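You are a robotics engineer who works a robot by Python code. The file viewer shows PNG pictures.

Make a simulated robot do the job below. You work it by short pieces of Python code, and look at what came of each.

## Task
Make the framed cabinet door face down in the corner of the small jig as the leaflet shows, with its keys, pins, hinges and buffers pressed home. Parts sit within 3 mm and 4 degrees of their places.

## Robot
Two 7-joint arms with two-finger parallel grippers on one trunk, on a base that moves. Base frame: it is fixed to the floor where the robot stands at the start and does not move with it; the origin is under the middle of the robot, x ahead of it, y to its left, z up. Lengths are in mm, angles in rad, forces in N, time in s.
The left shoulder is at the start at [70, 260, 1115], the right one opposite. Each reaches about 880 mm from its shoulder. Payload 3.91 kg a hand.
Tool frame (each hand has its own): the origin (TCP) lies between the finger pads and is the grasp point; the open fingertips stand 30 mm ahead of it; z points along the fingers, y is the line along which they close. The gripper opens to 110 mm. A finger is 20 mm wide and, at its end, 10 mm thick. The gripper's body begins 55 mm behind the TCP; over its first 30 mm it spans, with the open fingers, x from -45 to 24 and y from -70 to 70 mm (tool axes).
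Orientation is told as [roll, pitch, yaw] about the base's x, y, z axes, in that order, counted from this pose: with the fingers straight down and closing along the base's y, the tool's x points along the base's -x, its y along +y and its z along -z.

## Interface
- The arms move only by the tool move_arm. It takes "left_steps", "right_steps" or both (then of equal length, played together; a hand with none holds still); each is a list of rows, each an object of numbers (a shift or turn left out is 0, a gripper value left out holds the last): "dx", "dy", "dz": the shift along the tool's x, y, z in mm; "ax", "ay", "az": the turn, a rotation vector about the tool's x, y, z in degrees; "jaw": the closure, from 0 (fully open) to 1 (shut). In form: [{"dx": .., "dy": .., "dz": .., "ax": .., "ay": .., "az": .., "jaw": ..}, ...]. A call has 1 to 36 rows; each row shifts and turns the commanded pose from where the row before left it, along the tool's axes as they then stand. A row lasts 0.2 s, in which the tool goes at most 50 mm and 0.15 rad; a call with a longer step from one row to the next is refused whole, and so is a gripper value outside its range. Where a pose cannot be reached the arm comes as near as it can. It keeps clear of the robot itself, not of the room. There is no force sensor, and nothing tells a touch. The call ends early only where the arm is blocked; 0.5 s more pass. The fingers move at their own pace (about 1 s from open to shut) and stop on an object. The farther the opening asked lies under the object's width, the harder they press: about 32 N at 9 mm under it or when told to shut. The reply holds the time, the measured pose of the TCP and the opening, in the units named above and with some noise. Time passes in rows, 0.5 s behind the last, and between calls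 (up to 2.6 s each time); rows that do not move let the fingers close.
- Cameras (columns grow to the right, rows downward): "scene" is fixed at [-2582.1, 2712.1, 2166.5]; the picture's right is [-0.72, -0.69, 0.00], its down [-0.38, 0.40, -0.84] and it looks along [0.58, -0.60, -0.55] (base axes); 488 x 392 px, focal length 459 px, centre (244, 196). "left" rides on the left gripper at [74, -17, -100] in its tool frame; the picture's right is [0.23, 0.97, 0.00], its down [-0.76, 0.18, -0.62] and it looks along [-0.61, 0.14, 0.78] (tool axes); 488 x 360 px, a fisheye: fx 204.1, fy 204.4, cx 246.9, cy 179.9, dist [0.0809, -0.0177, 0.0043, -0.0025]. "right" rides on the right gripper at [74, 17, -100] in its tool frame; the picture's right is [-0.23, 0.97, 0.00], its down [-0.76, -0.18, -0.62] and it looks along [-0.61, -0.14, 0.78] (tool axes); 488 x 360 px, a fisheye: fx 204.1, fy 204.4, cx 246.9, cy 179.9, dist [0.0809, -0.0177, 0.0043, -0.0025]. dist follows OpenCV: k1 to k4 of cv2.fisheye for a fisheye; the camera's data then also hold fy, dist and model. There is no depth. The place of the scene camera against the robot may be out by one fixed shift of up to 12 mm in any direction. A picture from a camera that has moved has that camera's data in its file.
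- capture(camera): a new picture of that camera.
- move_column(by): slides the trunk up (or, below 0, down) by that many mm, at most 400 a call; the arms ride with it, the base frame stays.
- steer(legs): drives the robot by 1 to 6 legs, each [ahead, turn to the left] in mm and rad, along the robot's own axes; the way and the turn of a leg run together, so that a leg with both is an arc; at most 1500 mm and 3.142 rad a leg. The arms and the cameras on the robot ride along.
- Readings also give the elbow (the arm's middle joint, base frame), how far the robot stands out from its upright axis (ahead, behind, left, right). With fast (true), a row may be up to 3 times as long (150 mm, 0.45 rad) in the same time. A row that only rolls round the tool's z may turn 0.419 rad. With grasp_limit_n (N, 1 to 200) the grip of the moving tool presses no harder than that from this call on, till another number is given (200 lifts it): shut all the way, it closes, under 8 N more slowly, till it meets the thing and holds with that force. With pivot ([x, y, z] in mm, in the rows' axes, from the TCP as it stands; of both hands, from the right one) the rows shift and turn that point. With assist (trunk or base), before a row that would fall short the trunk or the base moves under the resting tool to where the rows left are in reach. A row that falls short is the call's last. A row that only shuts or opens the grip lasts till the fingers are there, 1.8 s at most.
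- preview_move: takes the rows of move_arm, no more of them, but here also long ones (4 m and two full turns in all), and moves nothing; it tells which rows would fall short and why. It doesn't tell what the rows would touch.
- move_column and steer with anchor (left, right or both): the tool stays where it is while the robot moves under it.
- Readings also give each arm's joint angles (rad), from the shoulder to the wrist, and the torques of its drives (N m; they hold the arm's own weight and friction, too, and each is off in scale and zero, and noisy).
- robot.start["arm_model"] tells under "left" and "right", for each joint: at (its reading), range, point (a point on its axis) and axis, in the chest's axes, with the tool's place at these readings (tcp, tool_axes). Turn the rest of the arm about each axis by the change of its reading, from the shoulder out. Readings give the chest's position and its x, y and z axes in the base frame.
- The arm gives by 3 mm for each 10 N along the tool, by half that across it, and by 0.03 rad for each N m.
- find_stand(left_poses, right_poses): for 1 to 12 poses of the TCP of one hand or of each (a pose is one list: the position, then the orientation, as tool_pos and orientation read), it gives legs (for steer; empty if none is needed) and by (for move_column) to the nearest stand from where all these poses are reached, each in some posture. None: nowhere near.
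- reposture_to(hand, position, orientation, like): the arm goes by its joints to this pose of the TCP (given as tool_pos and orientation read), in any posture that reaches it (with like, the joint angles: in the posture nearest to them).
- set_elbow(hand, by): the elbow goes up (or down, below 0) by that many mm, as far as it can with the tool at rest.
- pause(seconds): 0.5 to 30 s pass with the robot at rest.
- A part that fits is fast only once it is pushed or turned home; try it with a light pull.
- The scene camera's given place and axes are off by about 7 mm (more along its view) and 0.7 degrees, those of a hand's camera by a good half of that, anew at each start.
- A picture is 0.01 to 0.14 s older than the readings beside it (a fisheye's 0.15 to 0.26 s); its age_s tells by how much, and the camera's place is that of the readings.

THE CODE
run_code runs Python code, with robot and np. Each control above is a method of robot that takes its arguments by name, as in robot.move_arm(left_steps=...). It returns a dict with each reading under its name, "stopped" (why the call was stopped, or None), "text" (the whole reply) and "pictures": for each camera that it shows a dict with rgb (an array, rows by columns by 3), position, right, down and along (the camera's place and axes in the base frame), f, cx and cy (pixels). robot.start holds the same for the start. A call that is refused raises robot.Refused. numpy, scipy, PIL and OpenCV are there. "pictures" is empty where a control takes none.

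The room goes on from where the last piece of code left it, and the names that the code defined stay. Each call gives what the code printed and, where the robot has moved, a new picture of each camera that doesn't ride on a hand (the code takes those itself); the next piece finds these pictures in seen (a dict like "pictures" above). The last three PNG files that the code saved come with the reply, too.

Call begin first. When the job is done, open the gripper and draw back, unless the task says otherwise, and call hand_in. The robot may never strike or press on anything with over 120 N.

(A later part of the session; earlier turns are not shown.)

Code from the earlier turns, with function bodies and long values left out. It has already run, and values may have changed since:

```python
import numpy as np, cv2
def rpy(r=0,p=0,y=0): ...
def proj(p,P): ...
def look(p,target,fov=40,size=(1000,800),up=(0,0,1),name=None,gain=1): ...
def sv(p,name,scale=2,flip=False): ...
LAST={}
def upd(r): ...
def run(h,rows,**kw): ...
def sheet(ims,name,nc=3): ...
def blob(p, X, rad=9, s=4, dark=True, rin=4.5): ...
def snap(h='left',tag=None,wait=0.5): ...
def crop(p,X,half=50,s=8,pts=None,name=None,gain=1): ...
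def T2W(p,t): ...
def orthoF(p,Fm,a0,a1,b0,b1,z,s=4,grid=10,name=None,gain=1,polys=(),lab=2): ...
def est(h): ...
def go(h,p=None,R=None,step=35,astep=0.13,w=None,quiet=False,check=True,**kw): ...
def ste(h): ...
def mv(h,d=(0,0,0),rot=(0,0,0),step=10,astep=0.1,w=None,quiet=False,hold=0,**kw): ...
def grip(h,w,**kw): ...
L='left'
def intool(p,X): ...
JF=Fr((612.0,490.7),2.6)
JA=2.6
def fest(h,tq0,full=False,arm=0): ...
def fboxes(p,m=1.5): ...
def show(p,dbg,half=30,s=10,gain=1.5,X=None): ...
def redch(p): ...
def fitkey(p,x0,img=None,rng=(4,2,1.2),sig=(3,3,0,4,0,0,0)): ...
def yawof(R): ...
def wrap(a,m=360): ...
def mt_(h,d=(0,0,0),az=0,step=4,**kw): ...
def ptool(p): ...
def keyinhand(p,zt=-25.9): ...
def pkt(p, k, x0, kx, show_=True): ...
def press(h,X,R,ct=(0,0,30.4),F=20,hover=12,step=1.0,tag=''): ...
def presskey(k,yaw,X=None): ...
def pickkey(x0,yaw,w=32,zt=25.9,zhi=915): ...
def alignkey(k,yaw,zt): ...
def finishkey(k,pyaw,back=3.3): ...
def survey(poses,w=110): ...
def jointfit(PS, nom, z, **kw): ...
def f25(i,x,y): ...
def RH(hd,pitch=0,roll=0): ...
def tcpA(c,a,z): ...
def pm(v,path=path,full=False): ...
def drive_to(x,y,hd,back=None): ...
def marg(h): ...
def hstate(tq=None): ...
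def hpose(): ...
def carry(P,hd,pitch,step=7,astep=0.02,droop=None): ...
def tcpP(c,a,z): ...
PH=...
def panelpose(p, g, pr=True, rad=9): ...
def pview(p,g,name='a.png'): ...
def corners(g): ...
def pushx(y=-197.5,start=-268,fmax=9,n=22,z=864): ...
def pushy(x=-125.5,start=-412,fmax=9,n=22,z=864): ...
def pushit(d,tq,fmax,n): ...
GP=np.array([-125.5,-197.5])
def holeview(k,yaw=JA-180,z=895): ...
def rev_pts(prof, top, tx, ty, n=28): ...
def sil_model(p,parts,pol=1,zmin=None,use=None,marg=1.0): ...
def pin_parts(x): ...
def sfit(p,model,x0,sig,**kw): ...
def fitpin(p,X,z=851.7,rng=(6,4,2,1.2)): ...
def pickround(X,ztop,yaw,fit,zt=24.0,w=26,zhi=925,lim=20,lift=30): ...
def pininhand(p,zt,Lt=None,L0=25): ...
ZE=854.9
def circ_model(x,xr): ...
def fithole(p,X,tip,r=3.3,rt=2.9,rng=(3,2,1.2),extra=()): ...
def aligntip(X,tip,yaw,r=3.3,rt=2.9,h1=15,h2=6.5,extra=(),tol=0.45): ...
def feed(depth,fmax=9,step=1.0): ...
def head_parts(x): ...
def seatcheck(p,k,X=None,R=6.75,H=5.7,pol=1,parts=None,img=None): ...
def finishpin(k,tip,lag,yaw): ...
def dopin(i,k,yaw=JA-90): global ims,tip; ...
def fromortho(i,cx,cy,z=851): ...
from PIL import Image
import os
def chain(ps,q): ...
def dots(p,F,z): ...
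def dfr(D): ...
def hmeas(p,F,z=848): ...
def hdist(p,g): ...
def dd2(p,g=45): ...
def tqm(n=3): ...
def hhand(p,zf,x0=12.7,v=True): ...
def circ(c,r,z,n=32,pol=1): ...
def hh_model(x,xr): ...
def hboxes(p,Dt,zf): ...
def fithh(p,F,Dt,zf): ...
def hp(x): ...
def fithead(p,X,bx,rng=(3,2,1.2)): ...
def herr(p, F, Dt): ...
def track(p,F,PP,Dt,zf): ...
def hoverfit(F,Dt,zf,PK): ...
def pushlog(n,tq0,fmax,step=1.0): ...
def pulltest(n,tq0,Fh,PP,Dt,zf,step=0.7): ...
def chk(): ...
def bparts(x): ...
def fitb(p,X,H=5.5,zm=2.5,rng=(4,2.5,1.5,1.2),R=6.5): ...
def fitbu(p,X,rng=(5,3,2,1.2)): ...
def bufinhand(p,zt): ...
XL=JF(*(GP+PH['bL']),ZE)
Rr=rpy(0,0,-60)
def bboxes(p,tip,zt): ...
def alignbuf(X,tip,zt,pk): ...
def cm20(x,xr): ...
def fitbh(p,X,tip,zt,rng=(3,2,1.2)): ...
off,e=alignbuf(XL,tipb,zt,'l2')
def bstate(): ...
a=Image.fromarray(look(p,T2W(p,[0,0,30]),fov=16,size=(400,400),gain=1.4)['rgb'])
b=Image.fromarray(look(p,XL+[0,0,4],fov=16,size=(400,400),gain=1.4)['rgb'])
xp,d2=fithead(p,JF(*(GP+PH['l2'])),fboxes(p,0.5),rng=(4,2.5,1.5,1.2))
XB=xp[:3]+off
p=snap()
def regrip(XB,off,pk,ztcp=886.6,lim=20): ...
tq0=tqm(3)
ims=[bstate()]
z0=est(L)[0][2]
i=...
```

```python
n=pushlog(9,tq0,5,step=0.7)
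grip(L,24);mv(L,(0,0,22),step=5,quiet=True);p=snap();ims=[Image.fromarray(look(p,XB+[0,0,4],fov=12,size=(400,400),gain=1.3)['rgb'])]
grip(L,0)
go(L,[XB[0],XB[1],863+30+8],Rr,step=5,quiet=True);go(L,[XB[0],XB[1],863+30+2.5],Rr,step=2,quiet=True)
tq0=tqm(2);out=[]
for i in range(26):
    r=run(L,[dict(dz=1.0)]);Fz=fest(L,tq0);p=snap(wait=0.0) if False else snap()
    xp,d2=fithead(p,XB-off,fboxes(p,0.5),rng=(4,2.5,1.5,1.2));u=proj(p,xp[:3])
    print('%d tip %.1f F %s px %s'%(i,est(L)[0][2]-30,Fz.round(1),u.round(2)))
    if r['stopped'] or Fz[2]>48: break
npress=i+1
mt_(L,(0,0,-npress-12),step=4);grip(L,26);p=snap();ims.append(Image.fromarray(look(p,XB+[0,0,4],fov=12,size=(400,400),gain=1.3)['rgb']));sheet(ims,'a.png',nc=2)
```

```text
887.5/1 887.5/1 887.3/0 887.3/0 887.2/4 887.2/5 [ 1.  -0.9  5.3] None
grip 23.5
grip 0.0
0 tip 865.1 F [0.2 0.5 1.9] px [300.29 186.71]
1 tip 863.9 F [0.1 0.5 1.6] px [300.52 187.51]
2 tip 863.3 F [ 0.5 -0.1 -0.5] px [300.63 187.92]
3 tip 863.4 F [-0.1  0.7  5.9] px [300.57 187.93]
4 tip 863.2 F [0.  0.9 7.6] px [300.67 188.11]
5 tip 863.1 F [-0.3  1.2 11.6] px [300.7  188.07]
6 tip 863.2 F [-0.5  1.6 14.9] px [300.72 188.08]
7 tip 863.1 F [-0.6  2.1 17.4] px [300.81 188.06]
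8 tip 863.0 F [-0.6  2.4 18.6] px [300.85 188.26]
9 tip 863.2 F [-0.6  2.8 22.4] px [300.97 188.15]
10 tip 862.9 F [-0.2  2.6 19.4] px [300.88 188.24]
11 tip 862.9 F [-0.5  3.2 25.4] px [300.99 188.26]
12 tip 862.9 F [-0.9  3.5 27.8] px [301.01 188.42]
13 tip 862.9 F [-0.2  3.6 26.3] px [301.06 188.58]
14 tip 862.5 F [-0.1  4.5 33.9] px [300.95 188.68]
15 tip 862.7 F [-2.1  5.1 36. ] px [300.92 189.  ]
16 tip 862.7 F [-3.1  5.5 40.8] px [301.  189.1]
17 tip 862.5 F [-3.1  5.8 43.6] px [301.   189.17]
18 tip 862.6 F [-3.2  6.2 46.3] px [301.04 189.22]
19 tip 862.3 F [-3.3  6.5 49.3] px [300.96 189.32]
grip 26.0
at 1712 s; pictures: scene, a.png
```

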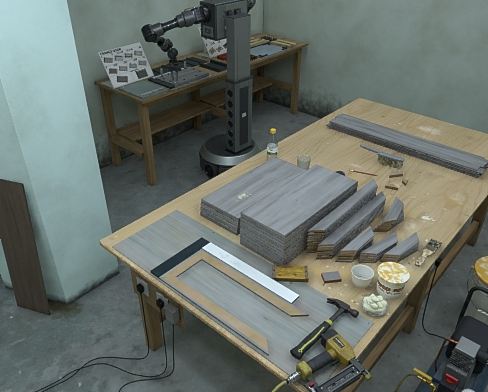

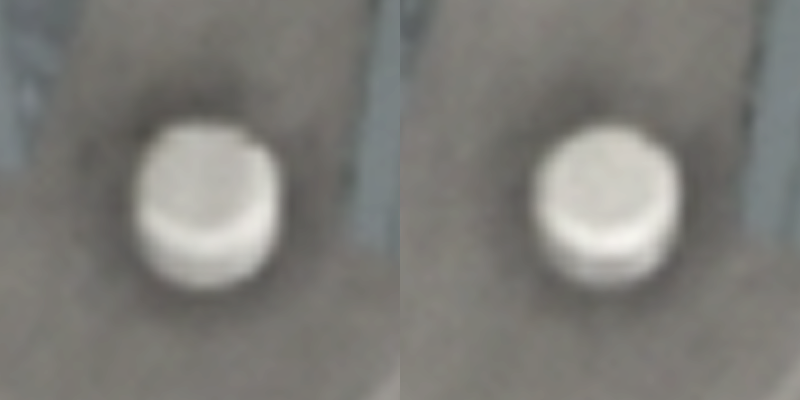

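```python
grip(L,17)
regrip(XB,off,'l2',ztcp=887.0,lim=6);run(L,[dict(dx=0.)]*5);print(LAST['left_grip_width']);tq0=tqm(3);ims=[bstate()];z0=est(L)[0][2]
for i in range(6):
    run(L,[dict(dz=-0.6)]);ims.append(bstate())
    if fest(L,tq0)[2]<-4.5 or est(L)[0][2]>z0+2.3: break
sheet(ims[:1]+ims[-2:],'a.png',nc=3);npull=i+1
```

```text
grip 17.1
[-0.04 -0.08 32.96]
grip 11.9
12.0
z 887.8 F 1.4 pin px [303.2  192.24]
z 887.9 F -2.8 pin px [303.22 192.24]
z 888.4 F -0.4 pin px [302.74 191.36]
z 889.2 F 0.8 pin px [302.36 190.65]
z 889.2 F 1.1 pin px [302.44 190.63]
z 890.8 F 0.2 pin px [302.23 189.86]
at 1726 s; pictures: scene, a.png
```

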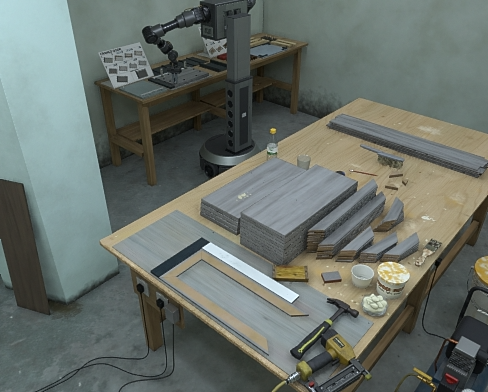

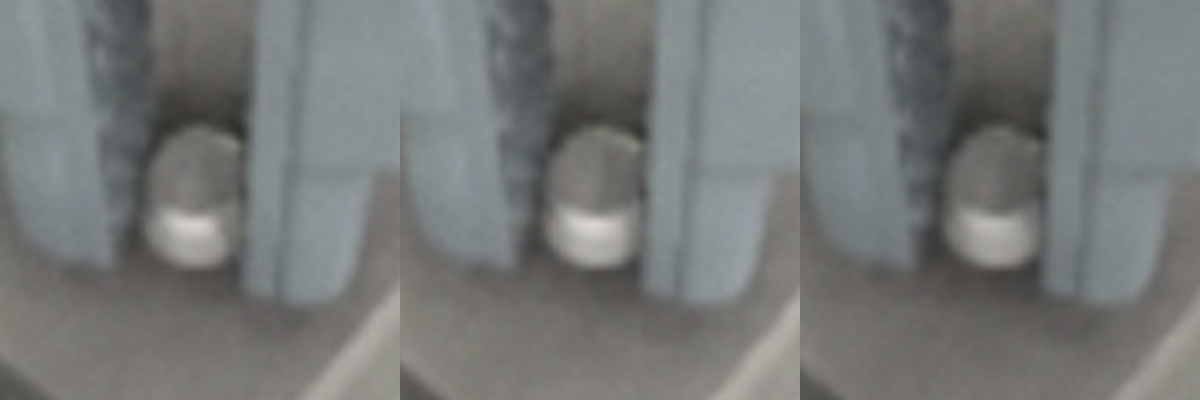

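View /tmp/l4.png

```text
The path /tmp/l4.png does not exist. Please provide a valid path.
```

```python
print(os.getcwd(),len(os.listdir('pics')),sorted(os.listdir('pics'))[:30])
for n in ('l1','l2','l3','l4'):
    print(n,Image.open(n+'.png').size)
Image.open('l2.png').save('a.png');Image.open('l3.png').save('b.png');Image.open('l4.png').save('c.png')
```

```text
/workdir/runs/start0 4672 ['000_left.json', '000_left.png', '000_right.json', '000_right.png', '000_scene.json', '000_scene.png', '001_scene.json', '001_scene.png', '002_left.json', '002_left.png', '003_right.json', '003_right.png', '004_left.json', '004_left.png', '006_scene.json', '006_scene.png', '008_left.json', '008_left.png', '009_scene.json', '009_scene.png', '011_left.json', '011_left.png', '012_scene.json', '012_scene.png', '017_scene.json', '017_scene.png', '020_left.json', '020_left.png', '023_left.json', '023_left.png']
l1 (1380, 960)
l2 (1380, 960)
l3 (1300, 1000)
l4 (1300, 1000)
at 1726 s; pictures: a.png, b.png, c.png
```

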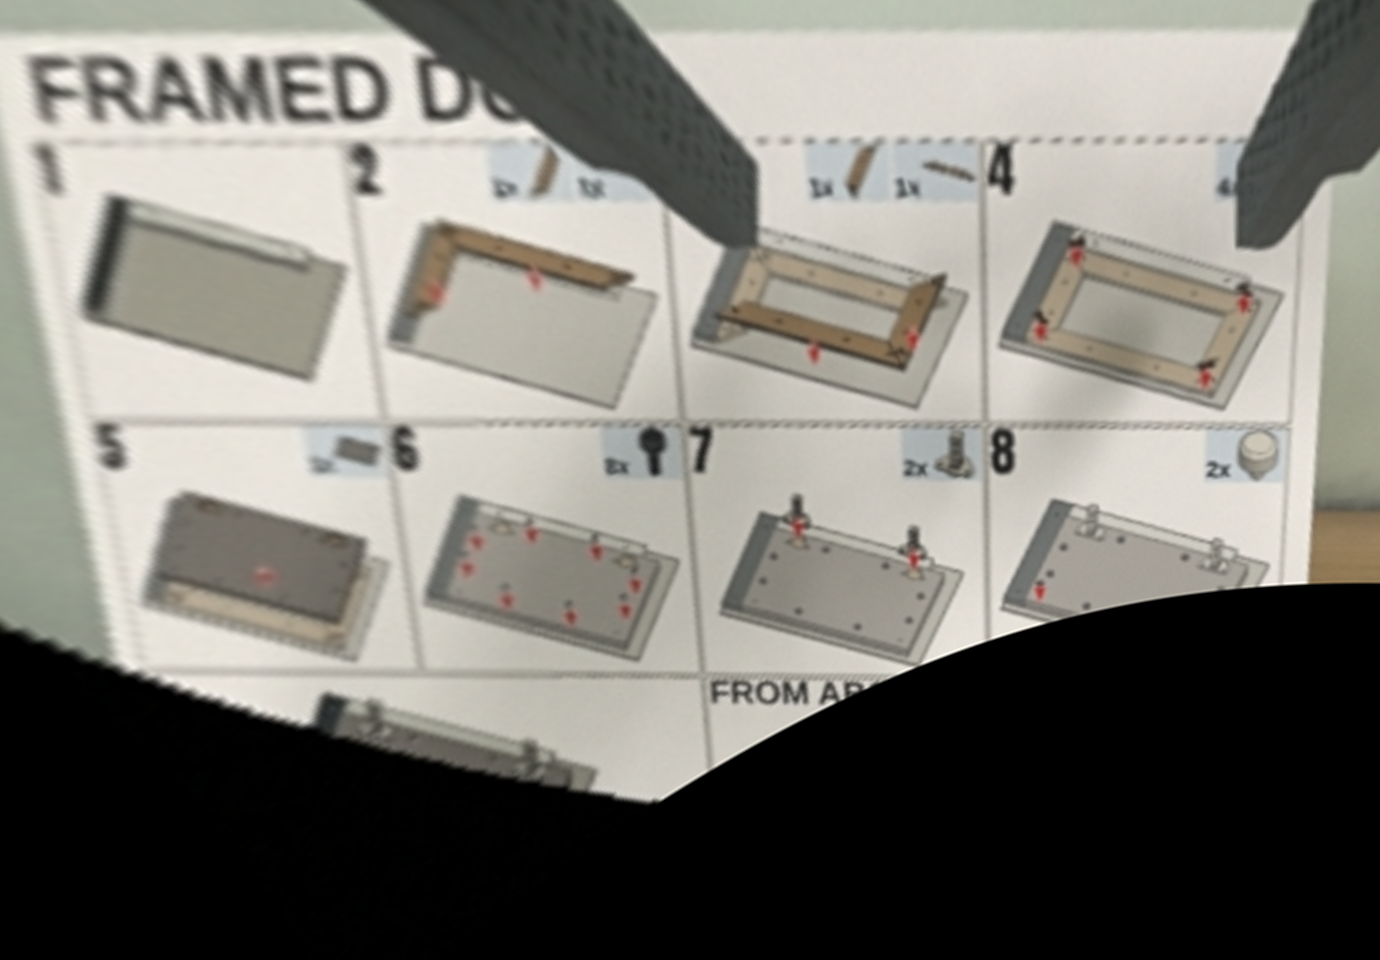

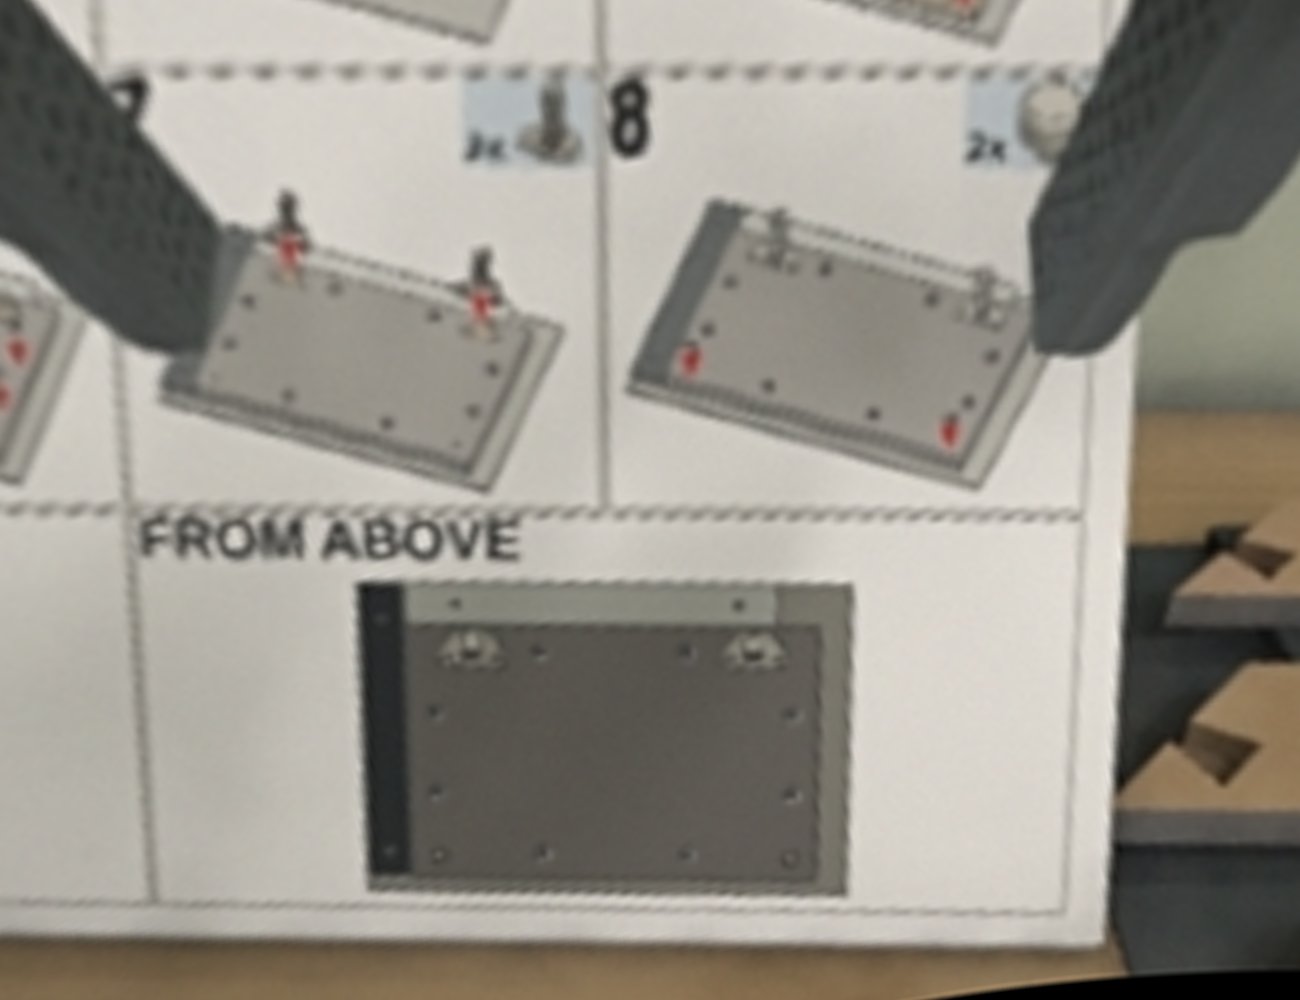

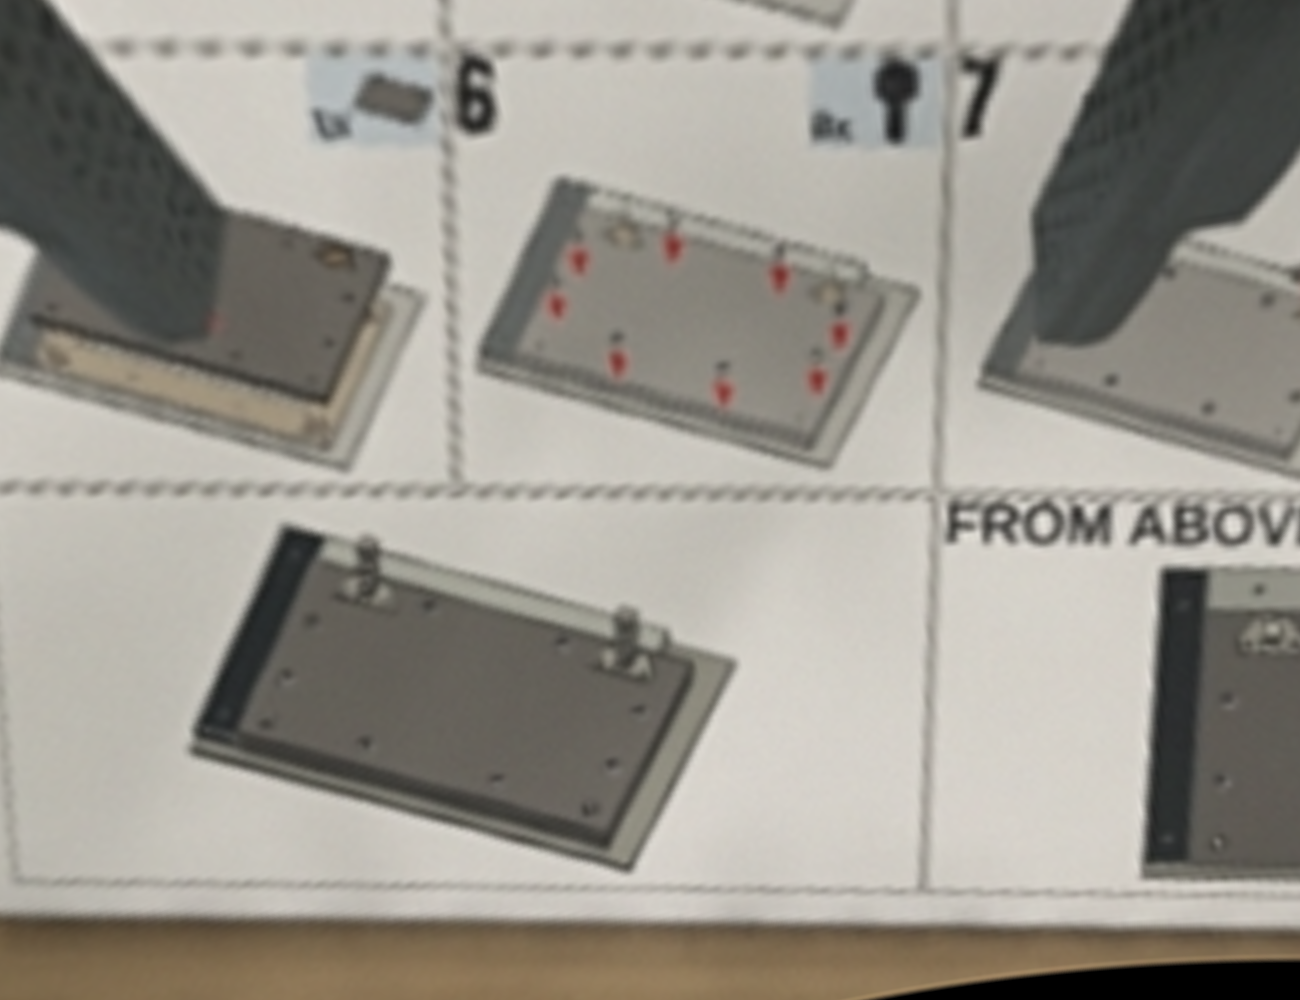

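```python
n=pushlog(9,tq0,3.5,step=0.6)
grip(L,18);mv(L,(0,0,2.5),step=1.5,quiet=True)
regrip(XB,off,'l2',ztcp=889.3,lim=20);run(L,[dict(dx=0.)]*5);print(LAST['left_grip_width'])
def zmean(n=4):
    o=[]
    for i in range(n): run(L,[dict(dx=0.)]);o.append(est(L)[0][2])
    return np.mean(o)
def ztouch(nmax=14,fmax=5):
    tq=tqm(2);k=pushlog(nmax,tq,fmax,step=0.7);z=zmean();print('  contact z %.2f'%z);return z
mv(L,(0,0,2.5),step=1.5,quiet=True);za=ztouch()
p=snap();i1=Image.fromarray(look(p,T2W(p,[0,0,30]),fov=16,size=(400,400),gain=1.4)['rgb'])
mv(L,(0,0,15),step=3,quiet=True)
go(L,np.r_[JF(*(GP+PH['bL']+[8,-14])),za+11],Rr,step=6,quiet=True)
ze=ztouch(16);print('inserted depth',ze-za)
p=snap();i2=Image.fromarray(look(p,T2W(p,[0,0,30]),fov=16,size=(400,400),gain=1.4)['rgb'])
mv(L,(0,0,10),step=3,quiet=True)
go(L,np.r_[JF(-254.6,-45),ze+8],rpy(0,0,JA-90),step=8,quiet=True)
p=snap();sheet([i1,i2],'a.png',nc=2);orthoF(p,JF,-280,-220,-80,10,ZE,s=10,grid=5,gain=1.4,name='b.png');print(JF.inv(T2W(p,[0,0,38])))
```

```text
890.8/0 889.1/2 889.1/0 888.8/2 887.8/1 887.9/1 888.0/4 [-1.2 -0.9  3.7] None
grip 18.1
[ 0.28  0.34 34.16]
grip 11.3
11.3
891.0/2 890.9/2 889.1/2 889.1/-1 888.6/1 888.7/6 [0.1 1.1 6. ] None
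  contact z 888.62
898.5/-1 897.7/-1 897.4/0 897.4/5 897.3/8 [-0.6  0.3  7.7] None
  contact z 897.14
inserted depth 8.519517245048291
[-253.64  -44.81]
at 1748 s; pictures: scene, a.png, b.png
```

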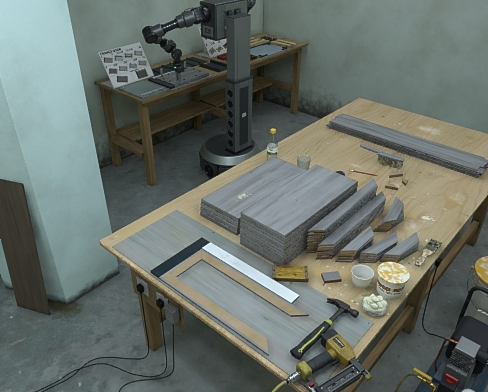

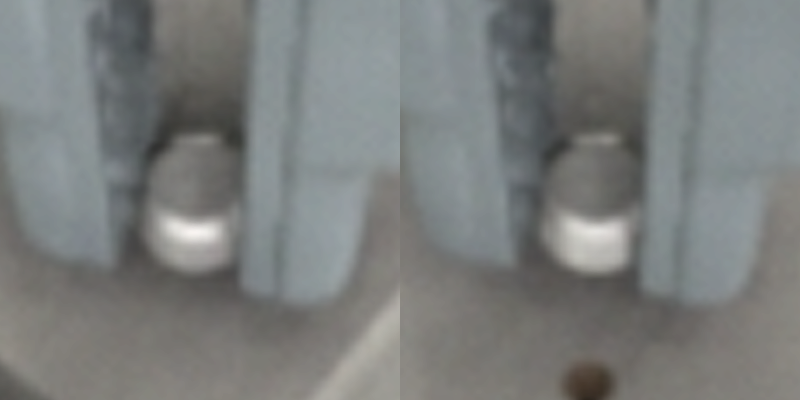

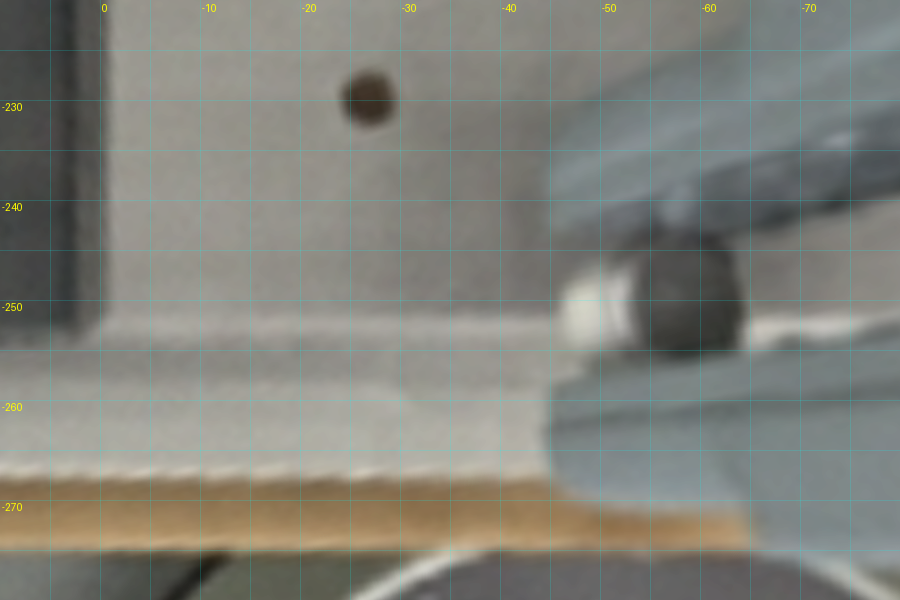

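```python
def holeoff():
    p=snap();b=blob(p,XL,rad=7,rin=3);return JF.inv(T2W(p,[0,0.1,40]))-JF.inv(b),p
d,p=holeoff();print(d)
dd_=-25.7-d[0];mv(L,(dd_,0,-6),step=2,quiet=True)
for it in range(4):
    d,p=holeoff();print(d,est(L)[0][2])
    if abs(d[0]+25.7)<0.45: break
    mv(L,((-25.7-d[0])*0.7,0,0),quiet=True)
zb=ztouch(26,fmax=4.2);d,p=holeoff();print(d,'rim contact',zb,'in hole',za,'tip on flat',ze)
look(p,T2W(p,[0,0,30]),fov=16,size=(600,600),gain=1.4,name='a.png')
mv(L,(0,0,20),step=3,quiet=True)
```

```text
[-23.52 -17.87]
[-26.06 -18.43] 898.9068975553549
897.5/1 897.5/-1 896.7/-0 895.7/0 895.7/-1 895.0/1 895.0/-1 893.3/1 893.2/-2 893.2/-1 891.7/1 891.3/0 889.5/2 889.5/0 888.4/0 888.2/3 888.2/4 888.1/6 [-1.1 -0.4  6.4] None
  contact z 888.69
[-25.85 -18.01] rim contact 888.692789482107 in hole 888.6243952578551 tip on flat 897.1439125029034
at 1762 s; pictures: scene, a.png
```

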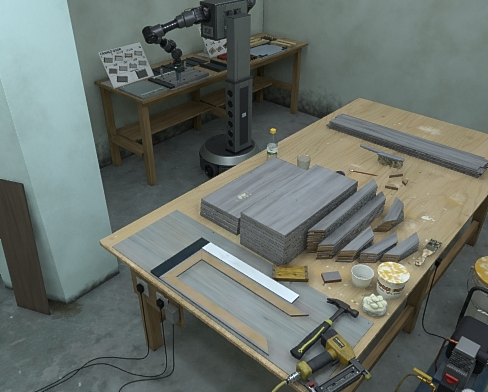

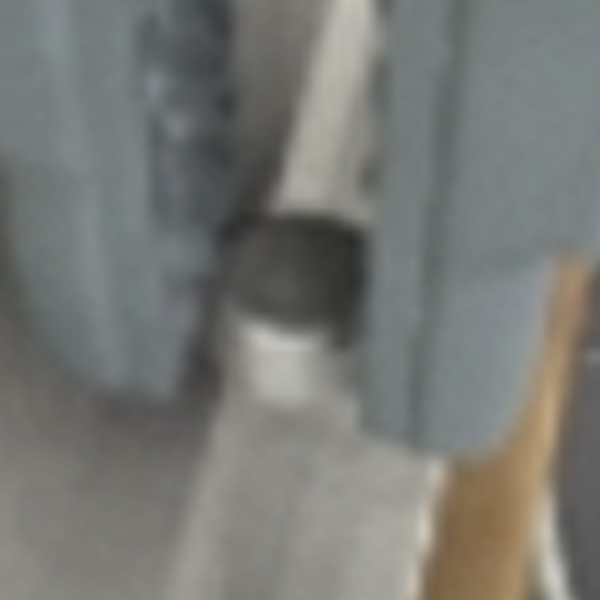

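```python
zt=za-863.2;print(zt)
go(L,np.r_[JF(-240,-35),915],Rr,step=8,quiet=True)
tipb=np.array([-0.55,0.1,zt+16.6])
go(L,XL-Rr@tipb+[0,0,15],Rr,step=6,quiet=True)
p=snap();i0=Image.fromarray(look(p,T2W(p,[0,0,30]),fov=16,size=(400,400),gain=1.4)['rgb'])
def bboxes(p,tip,zt): return fboxes(p,0.4)+[([tip[0]-6.9,tip[1]-6.9,zt-0.5],[tip[0]+6.9,tip[1]+6.9,zt+8.6])]
X0=XL;off2,e=alignbuf(XL,tipb,zt,'l2');print(est(L)[0],off,off2)
i0.save('b.png')
```

```text
25.424395257855053
hole [383.23 452.83 854.9    2.59] [-1.67 -0.8  14.31] 0.12 20
hole [383.74 452.54 854.9    2.6 ] [-0.32 -1.24 14.31] 0.53 22
pin [447.62 456.28 860.9    6.51] [-63.88  -3.74  -6.  ] 0.09 26
  e [ 0.14 -0.19  4.48] 0.16 28
[383.52 453.01 901.4 ] [-63.37  -3.68  -6.  ] [-63.88  -3.74  -6.  ]
at 1767 s; pictures: scene, a.png, b.png
```

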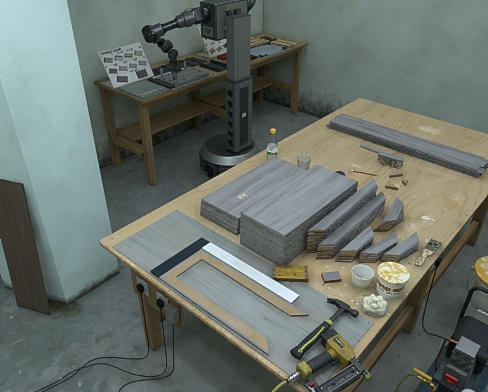

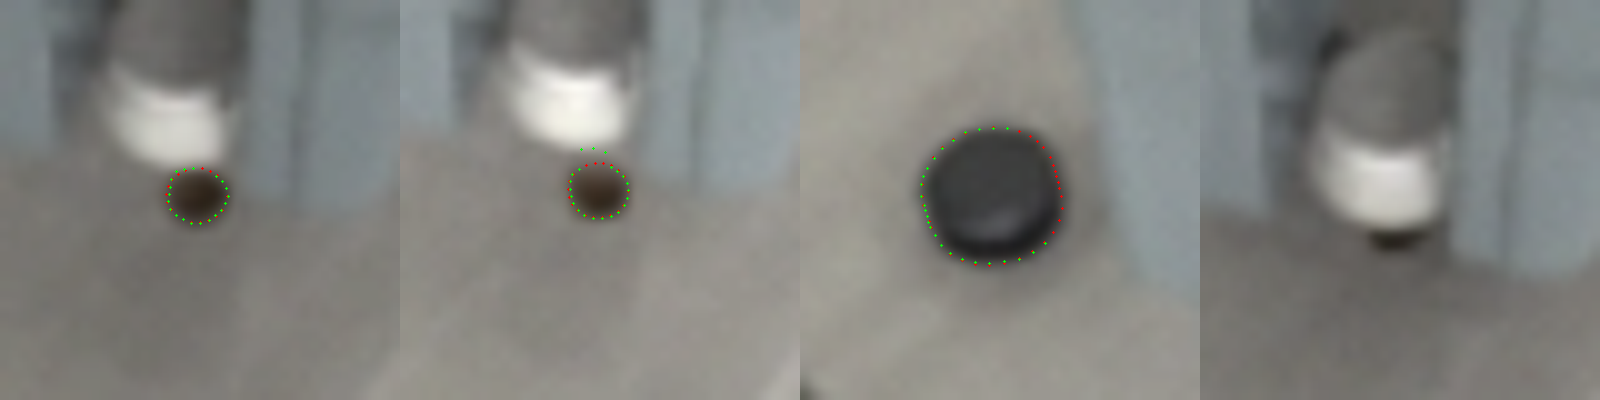

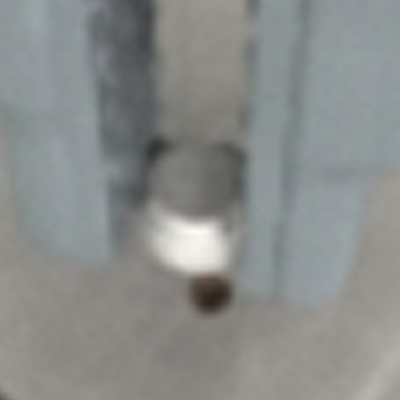

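```python
tq0=tqm(2);out=[]
for i in range(14):
    run(L,[dict(dz=0.8)]);z=est(L)[0][2];Fz=fest(L,tq0);out.append('%.1f/%.0f'%(z,Fz[2]))
    if Fz[2]>5 or z<892.8: break
print(' '.join(out))
assert z<894
ims=[bstate()]
grip(L,18);ims.append(bstate());upd(robot.pause(seconds=1));ims.append(bstate());sheet(ims,'a.png',nc=3)
```

```text
901.4/1 899.9/1 898.8/1 898.5/2 898.5/0 896.8/2 895.6/2 895.5/1 894.4/2 893.6/2 892.2/2
z 892.2 F -0.3 pin px [302.94 188.65]
grip 17.6
z 892.4 F 1.0 pin px [302.64 189.72]
z 892.4 F 0.8 pin px [302.63 189.7 ]
at 1776 s; pictures: scene, a.png
```

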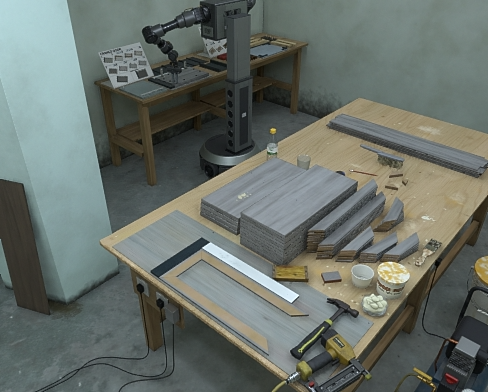

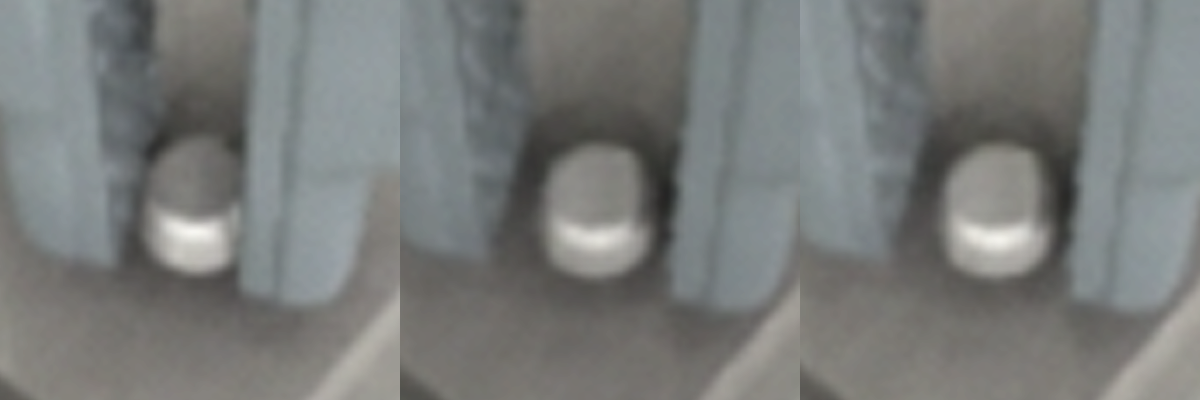

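```python
mv(L,(0,0,16),step=4,quiet=True);grip(L,0,grasp_limit_n=200)
p=snap();xp,d2=fithead(p,XB-off,fboxes(p,0.5),rng=(4,2.5,1.5,1.2));XB=xp[:3]+off
go(L,[XB[0],XB[1],863+30+6],Rr,step=4,quiet=True)
tq0=tqm(2);out=[]
for i in range(30):
    r=run(L,[dict(dz=0.6)]);Fz=fest(L,tq0);out.append('%.1f/%.1f'%(est(L)[0][2]-30,Fz[2]))
    if r['stopped'] or Fz[2]>22: break
print(' '.join(out));upd(robot.pause(seconds=2))
mt_(L,(0,0,-(i+1)*0.6-8),step=3);grip(L,17);p=snap();look(p,XB+[0,0,4],fov=12,size=(400,400),gain=1.3,name='a.png');
```

```text
grip 0.1
867.8/2.6 867.8/1.5 867.8/1.6 866.3/1.8 866.3/1.2 865.6/2.9 865.6/0.7 864.4/3.0 864.4/0.9 863.6/1.1 863.6/7.1 862.7/7.4 862.7/8.4 862.6/11.4 862.6/15.9 862.6/11.5 862.6/18.9 862.6/14.0 862.6/21.5 863.4/24.1
grip 17.1
at 1792 s; pictures: scene, a.png
```

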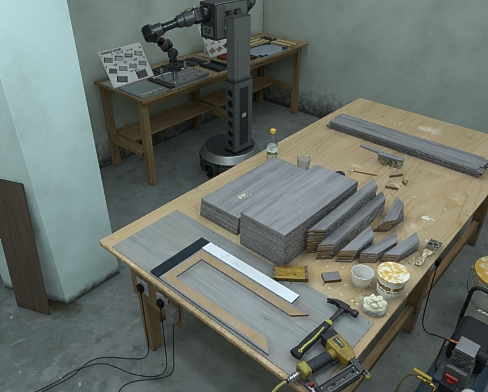

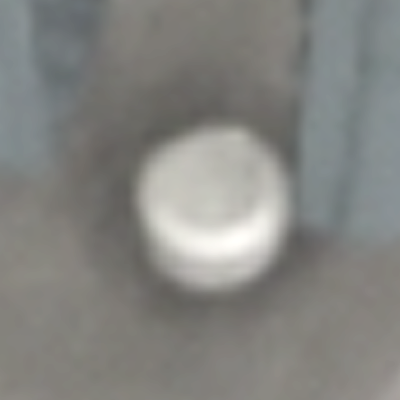

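```python
regrip(XB,off,'l2',ztcp=887.0,lim=2);upd(robot.pause(seconds=2.0));print(LAST['left_grip_width']);tq0=tqm(3);ims=[bstate()];z0=est(L)[0][2]
for i in range(7):
    run(L,[dict(dz=-0.5)]);ims.append(bstate());print(LAST['left_grip_width'])
    if fest(L,tq0)[2]<-4.5 or est(L)[0][2]>z0+2.8: break
sheet(ims[:1]+ims[-2:],'a.png',nc=3);npull=i+1
```

```text
[ 0.99  0.63 32.39]
[ 0.39  0.54 31.85]
[-0.04 -0.44 32.04]
grip 12.9
12.9
z 886.9 F -0.3 pin px [303.59 192.53]
z 888.2 F -0.5 pin px [302.33 191.66]
12.9
z 888.2 F 1.1 pin px [302.37 191.71]
12.9
z 889.1 F -0.8 pin px [302.4 190.9]
12.9
z 889.1 F 0.1 pin px [302.42 190.92]
12.9
z 889.7 F -0.6 pin px [302.23 190.2 ]
12.9
at 1806 s; pictures: scene, a.png
```

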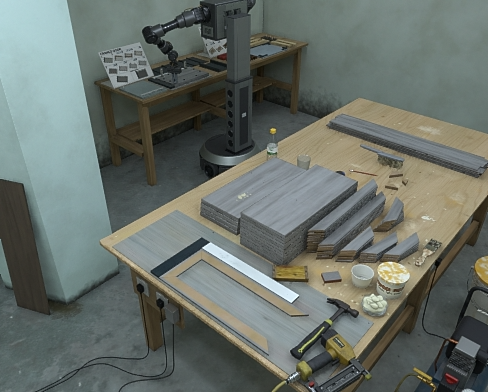

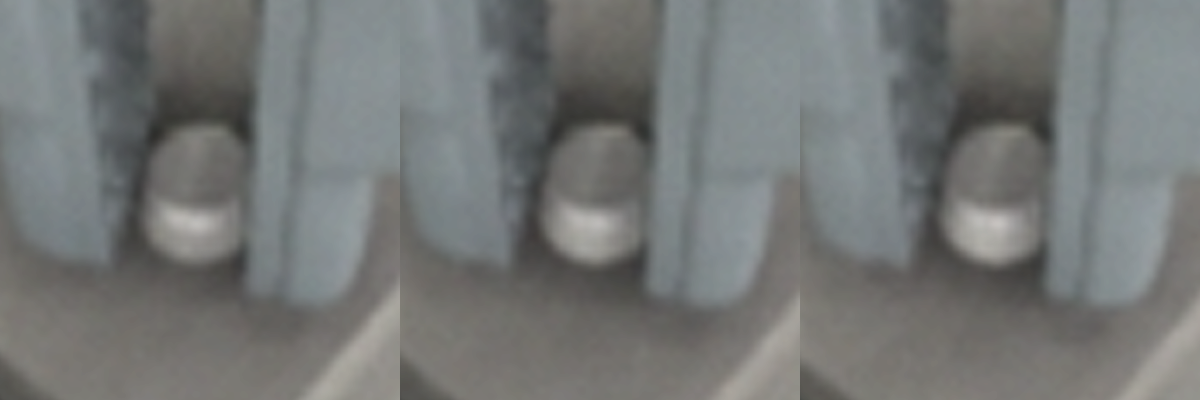

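```python
mv(L,(0,0,-2.2),step=1,quiet=True);grip(L,18)
regrip(XB,off,'l2',ztcp=887.6,lim=20);run(L,[dict(dx=0.)]*5);zg=zmean(2);zt=zg-863.2;print(LAST['left_grip_width'],zt)
p=snap();i0=Image.fromarray(look(p,T2W(p,[0,0,30]),fov=16,size=(400,400),gain=1.4)['rgb'])
xp,d2=fithead(p,XB-off,fboxes(p,0.5),rng=(4,2.5,1.5,1.2));th=intool(p,xp[:3]+off);print('hole in tool at grip',th)
mv(L,(0,0,14),step=2.5,quiet=True);mv(L,(0,0,20),step=10,quiet=True)
tipb=np.array([th[0],0.1,zt+16.6])
XR=JF(*(GP+PH['bR']),ZE);R9=rpy(0,0,-90)
go(L,XR-R9@tipb+[0,0,25],R9,step=22,astep=0.06)
go(L,XR-R9@tipb+[0,0,16],R9,step=5,quiet=True)
p=snap();sv(p,'a.png');i1=Image.fromarray(look(p,T2W(p,[0,0,30]),fov=16,size=(400,400),gain=1.4)['rgb']);sheet([i0,i1],'b.png',nc=2)
```

```text
grip 17.7
[-0.96  0.13 33.21]
grip 11.6
11.6 24.943439986090993
hole in tool at grip [-0.95  0.34 33.24]
left [399.9 112.4 923. ] [  0.04  -0.2  -90.01] w 11.6 q [ 1.23 -0.08 -2.06  1.95 -1.26 -0.48  2.04] zc 1396.9
at 1819 s; pictures: scene, a.png, b.png
```

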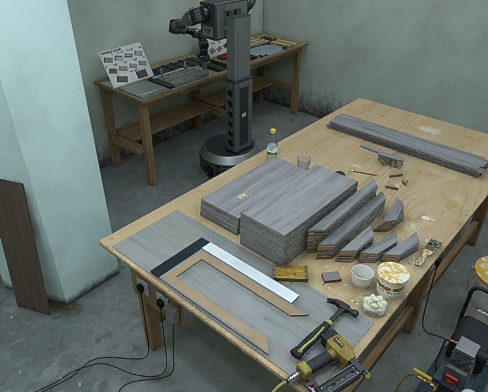

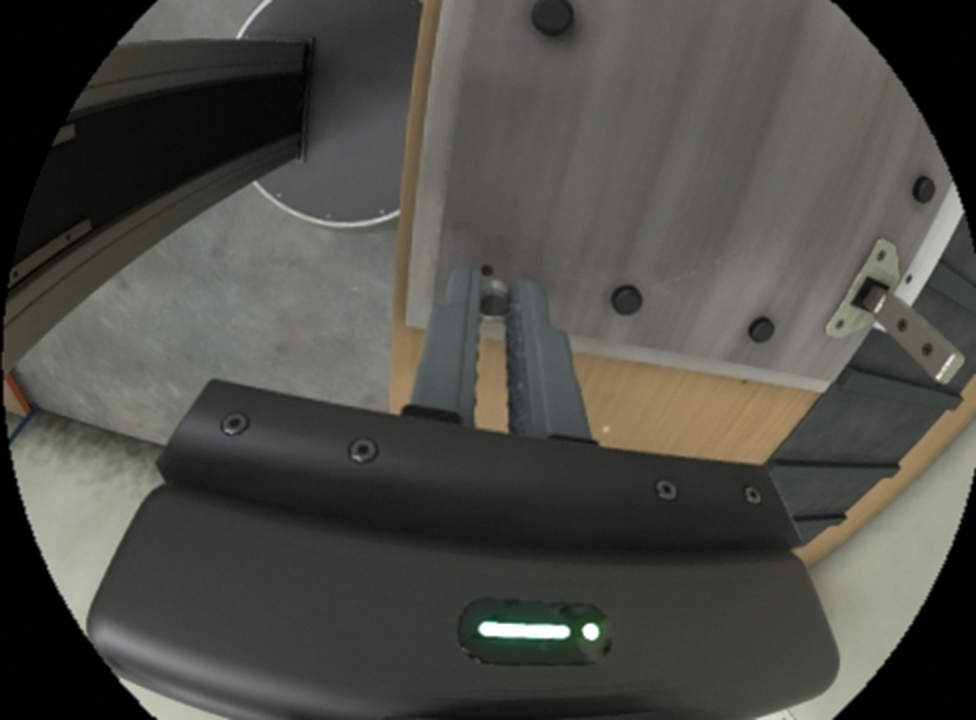

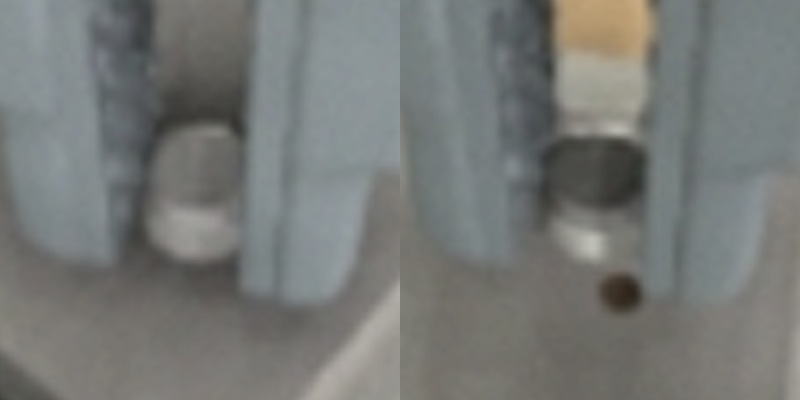

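```python
def alignbuf(X,tip,zt,pk):
    X0=X.copy();p=snap();b=blob(p,X,rad=7,rin=3);X=X if b is None else b
    x,dbg=fitbh(p,X,tip,zt);e=intool(p,x[:3])-tip;print('hole',x,e,round(dbg['rms'],2),dbg['n']);ims=[show(p,dbg,half=20,s=10,gain=1.4)]
    mt_(L,(e[0]*0.8,e[1]*0.8,e[2]-17));e=np.array([e[0]*.2,e[1]*.2,17])
    p=snap();b=blob(p,T2W(p,tip+e)*[1,1,0]+[0,0,ZE],rad=6,rin=3);x,dbg=fitbh(p,T2W(p,tip+e) if b is None else b,tip,zt,rng=(2.5,1.5,1.2));e=intool(p,x[:3])-tip;print('hole',x,e,round(dbg['rms'],2),dbg['n']);ims.append(show(p,dbg,half=20,s=10,gain=1.4))
    xp,d2=fithead(p,JF(*(GP+PH[pk]))+x[:2]-X0[:2],fboxes(p,0.5),rng=(4,2.5,1.5,1.2));ims.append(show(p,d2,half=20,s=10,gain=1.4))
    off=x[:3]-xp[:3];print('pin',xp,off,round(d2['rms'],2),d2['n'])
    mt_(L,(e[0]*0.6,e[1]*0.6,e[2]-4.0),step=3);e=np.array([0,0,4.0])
    for it in range(6):
        p=snap();xp,d2=fithead(p,T2W(p,tip+e)-off,fboxes(p,0.5),rng=(4,2.5,1.5,1.2));e=intool(p,xp[:3]+off)-tip;print('  e',e,round(d2['rms'],2),d2['n'])
        if np.abs(e[:2]).max()<0.4: break
        mt_(L,(e[0]*0.65,e[1]*0.65,0));e=e*[0.35,0.35,1]
    ims.append(crop(p,T2W(p,tip),20,10,gain=1.4));sheet(ims,'a.png',nc=4);return off,e
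offR,e=alignbuf(XR,tipb,zt,'r2');pk='r2'
assert np.abs(e[:2]).max()<0.7
tq0=tqm(2);n=pushlog(22,tq0,6,step=0.8);print('seat expected',zg)
```

```text
hole [398.75 109.52 854.9    2.59] [-2.16 -2.05 16.36] 0.06 18
hole [398.38 109.76 854.9    2.5 ] [ 0.06 -0.29 17.12] 0.12 22
pin [462.61 112.1  860.9    6.72] [-64.23  -2.34  -6.  ] 0.11 40
  e [-0.04 -0.99  3.03] 0.13 40
  e [-0.75 -0.38  3.23] 0.11 40
  e [0.22 0.15 2.91] 0.1 40
899.4/-1 898.4/1 896.9/2 896.3/1 896.2/1 894.7/1 894.6/-1 893.8/1 892.7/2 892.7/0 891.4/1 890.1/2 890.1/-1 888.7/1 888.1/2 887.9/2 887.8/5 887.9/6 [ 2.3 -0.3  6.2] None
seat expected 888.143439986091
at 1833 s; pictures: scene, a.png
```

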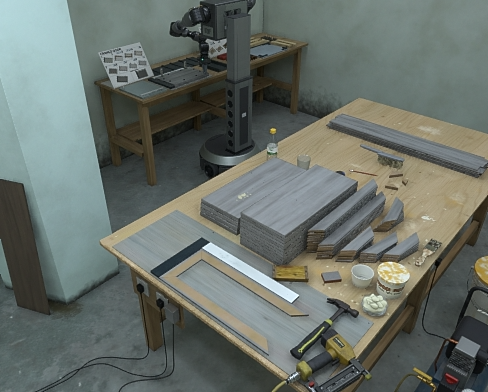

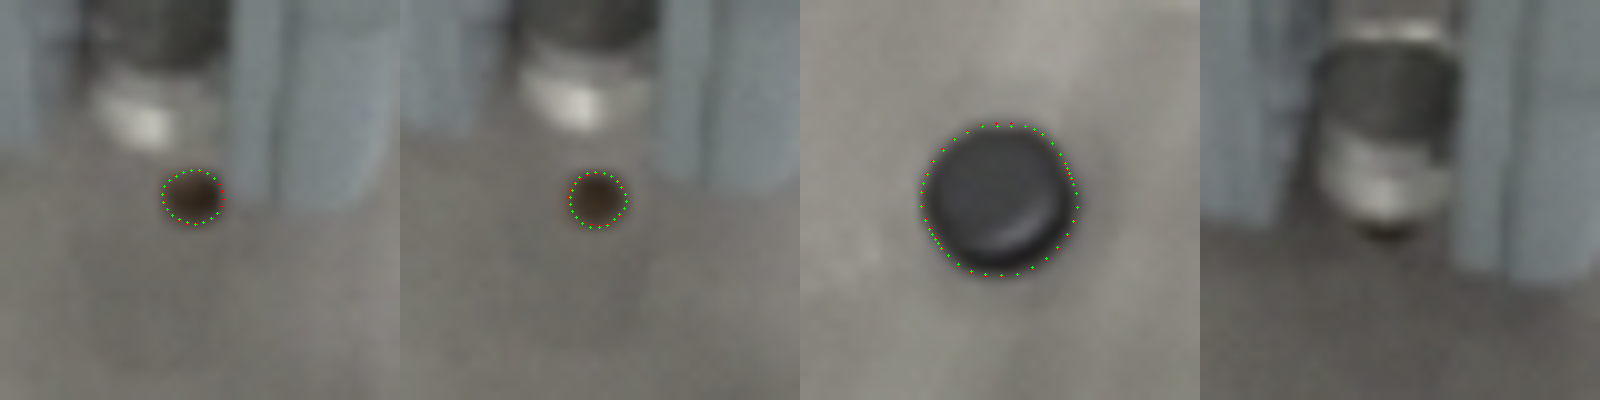

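```python
ims=[bstate()]
for i in range(6):
    run(L,[dict(dz=0.7)]);ims.append(bstate())
    if fest(L,tq0)[2]>13: break
print('back')
ims=ims[:1]+ims[-1:];z0=est(L)[0][2]
for i in range(14):
    run(L,[dict(dz=-0.7)]);im=bstate();Fz=fest(L,tq0)[2]
    if Fz<-4.5 or est(L)[0][2]>z0+2.2: break
ims.append(im);sheet(ims,'a.png',nc=3)
```

```text
z 887.8 F 5.7 pin px [325.4  165.45]
z 886.9 F 8.4 pin px [325.53 165.65]
z 886.8 F 8.1 pin px [325.59 165.73]
z 886.9 F 10.5 pin px [325.83 166.16]
z 886.6 F 8.0 pin px [326.06 166.59]
z 886.5 F 12.1 pin px [326.03 166.59]
z 885.4 F 12.7 pin px [326.36 167.06]
back
z 885.5 F 7.7 pin px [326.36 167.02]
z 885.5 F 8.9 pin px [326.34 167.06]
z 885.5 F 5.7 pin px [326.33 167.04]
z 885.6 F 2.8 pin px [326.34 167.08]
z 885.5 F 0.9 pin px [326.36 167.08]
z 885.4 F 0.5 pin px [326.37 167.09]
z 885.4 F -2.7 pin px [326.52 167.23]
z 888.1 F 0.3 pin px [326.03 165.64]
at 1846 s; pictures: scene, a.png
```

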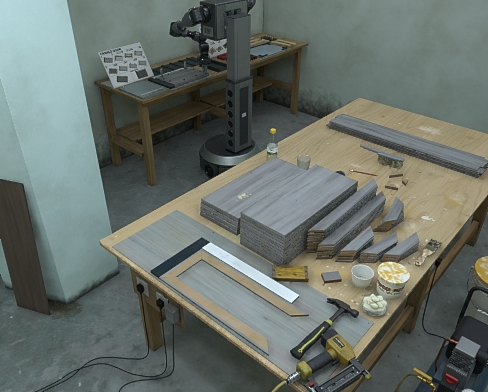

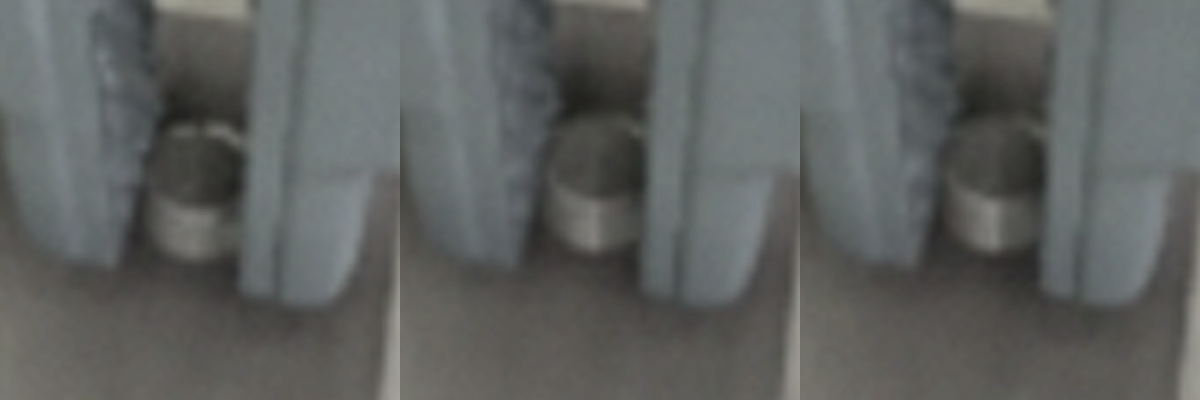

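```python
n=pushlog(8,tq0,3.5,step=0.7)
grip(L,18);mv(L,(0,0,22),step=4,quiet=True);grip(L,0,grasp_limit_n=200)
def hpos(pk,off):
    p=snap();xp,d2=fithead(p,JF(*(GP+PH[pk])),fboxes(p,0.5),rng=(4,2.5,1.5,1.2));assert d2['rms']<0.3;return xp[:3]+off
def toppress(X,R,F,hold=2,ct=(0,0,0)):
    P=np.array([X[0],X[1],863+30.])-R@np.array(ct,float)
    go(L,P+[0,0,8],R,step=4,quiet=True);go(L,P+[0,0,2.5],R,step=3,quiet=True)
    tq0=tqm(2);out=[]
    for i in range(int(F/2)+8):
        r=run(L,[dict(dz=0.8)]);Fz=fest(L,tq0);out.append('%.1f/%.0f'%(est(L)[0][2]-30,Fz[2]))
        if r['stopped'] or Fz[2]>F: break
    print(' '.join(out));upd(robot.pause(seconds=hold))
    mt_(L,(0,0,-(i+1)*0.8-8),step=3)
def weaktest(X,off,pk_):
    global pk,tq0
    pk=pk_;grip(L,17.5);regrip(X,off,pk,ztcp=887.0,lim=2);upd(robot.pause(seconds=2.0));print(LAST['left_grip_width']);tq0=tqm(2);ims=[bstate()];z0=est(L)[0][2]
    for i in range(8):
        run(L,[dict(dz=-0.6)]);ims.append(bstate())
        if fest(L,tq0)[2]<-4.5 or est(L)[0][2]>z0+2.8: break
    sheet(ims[:1]+ims[-2:],'a.png',nc=3)
XBR=hpos('r2',offR);toppress(XBR,R9,35)
weaktest(XBR,offR,'r2')
```

```text
886.4/1 885.5/-1 885.3/1 885.2/4 [-0.1  0.3  4.1] None
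grip 17.6
grip 0.1
864.3/-0 863.4/2 862.9/0 863.0/5 862.9/8 863.0/12 863.6/8 863.5/14 863.4/17 863.3/20 863.0/16 863.0/23 862.9/26 862.9/29 863.1/25 863.1/31 863.0/32 862.9/35
grip 16.8
[-0.53  0.26 32.05]
grip 12.3
12.4
z 886.9 F 0.8 pin px [326.1  165.85]
z 887.6 F -4.0 pin px [325.66 165.19]
z 887.6 F -3.5 pin px [325.59 165.08]
z 888.9 F 0.6 pin px [326.13 164.3 ]
z 889.1 F -1.0 pin px [325.66 163.59]
z 889.1 F -0.5 pin px [325.67 163.56]
z 890.6 F -0.3 pin px [325.19 162.83]
at 1879 s; pictures: scene, a.png
```

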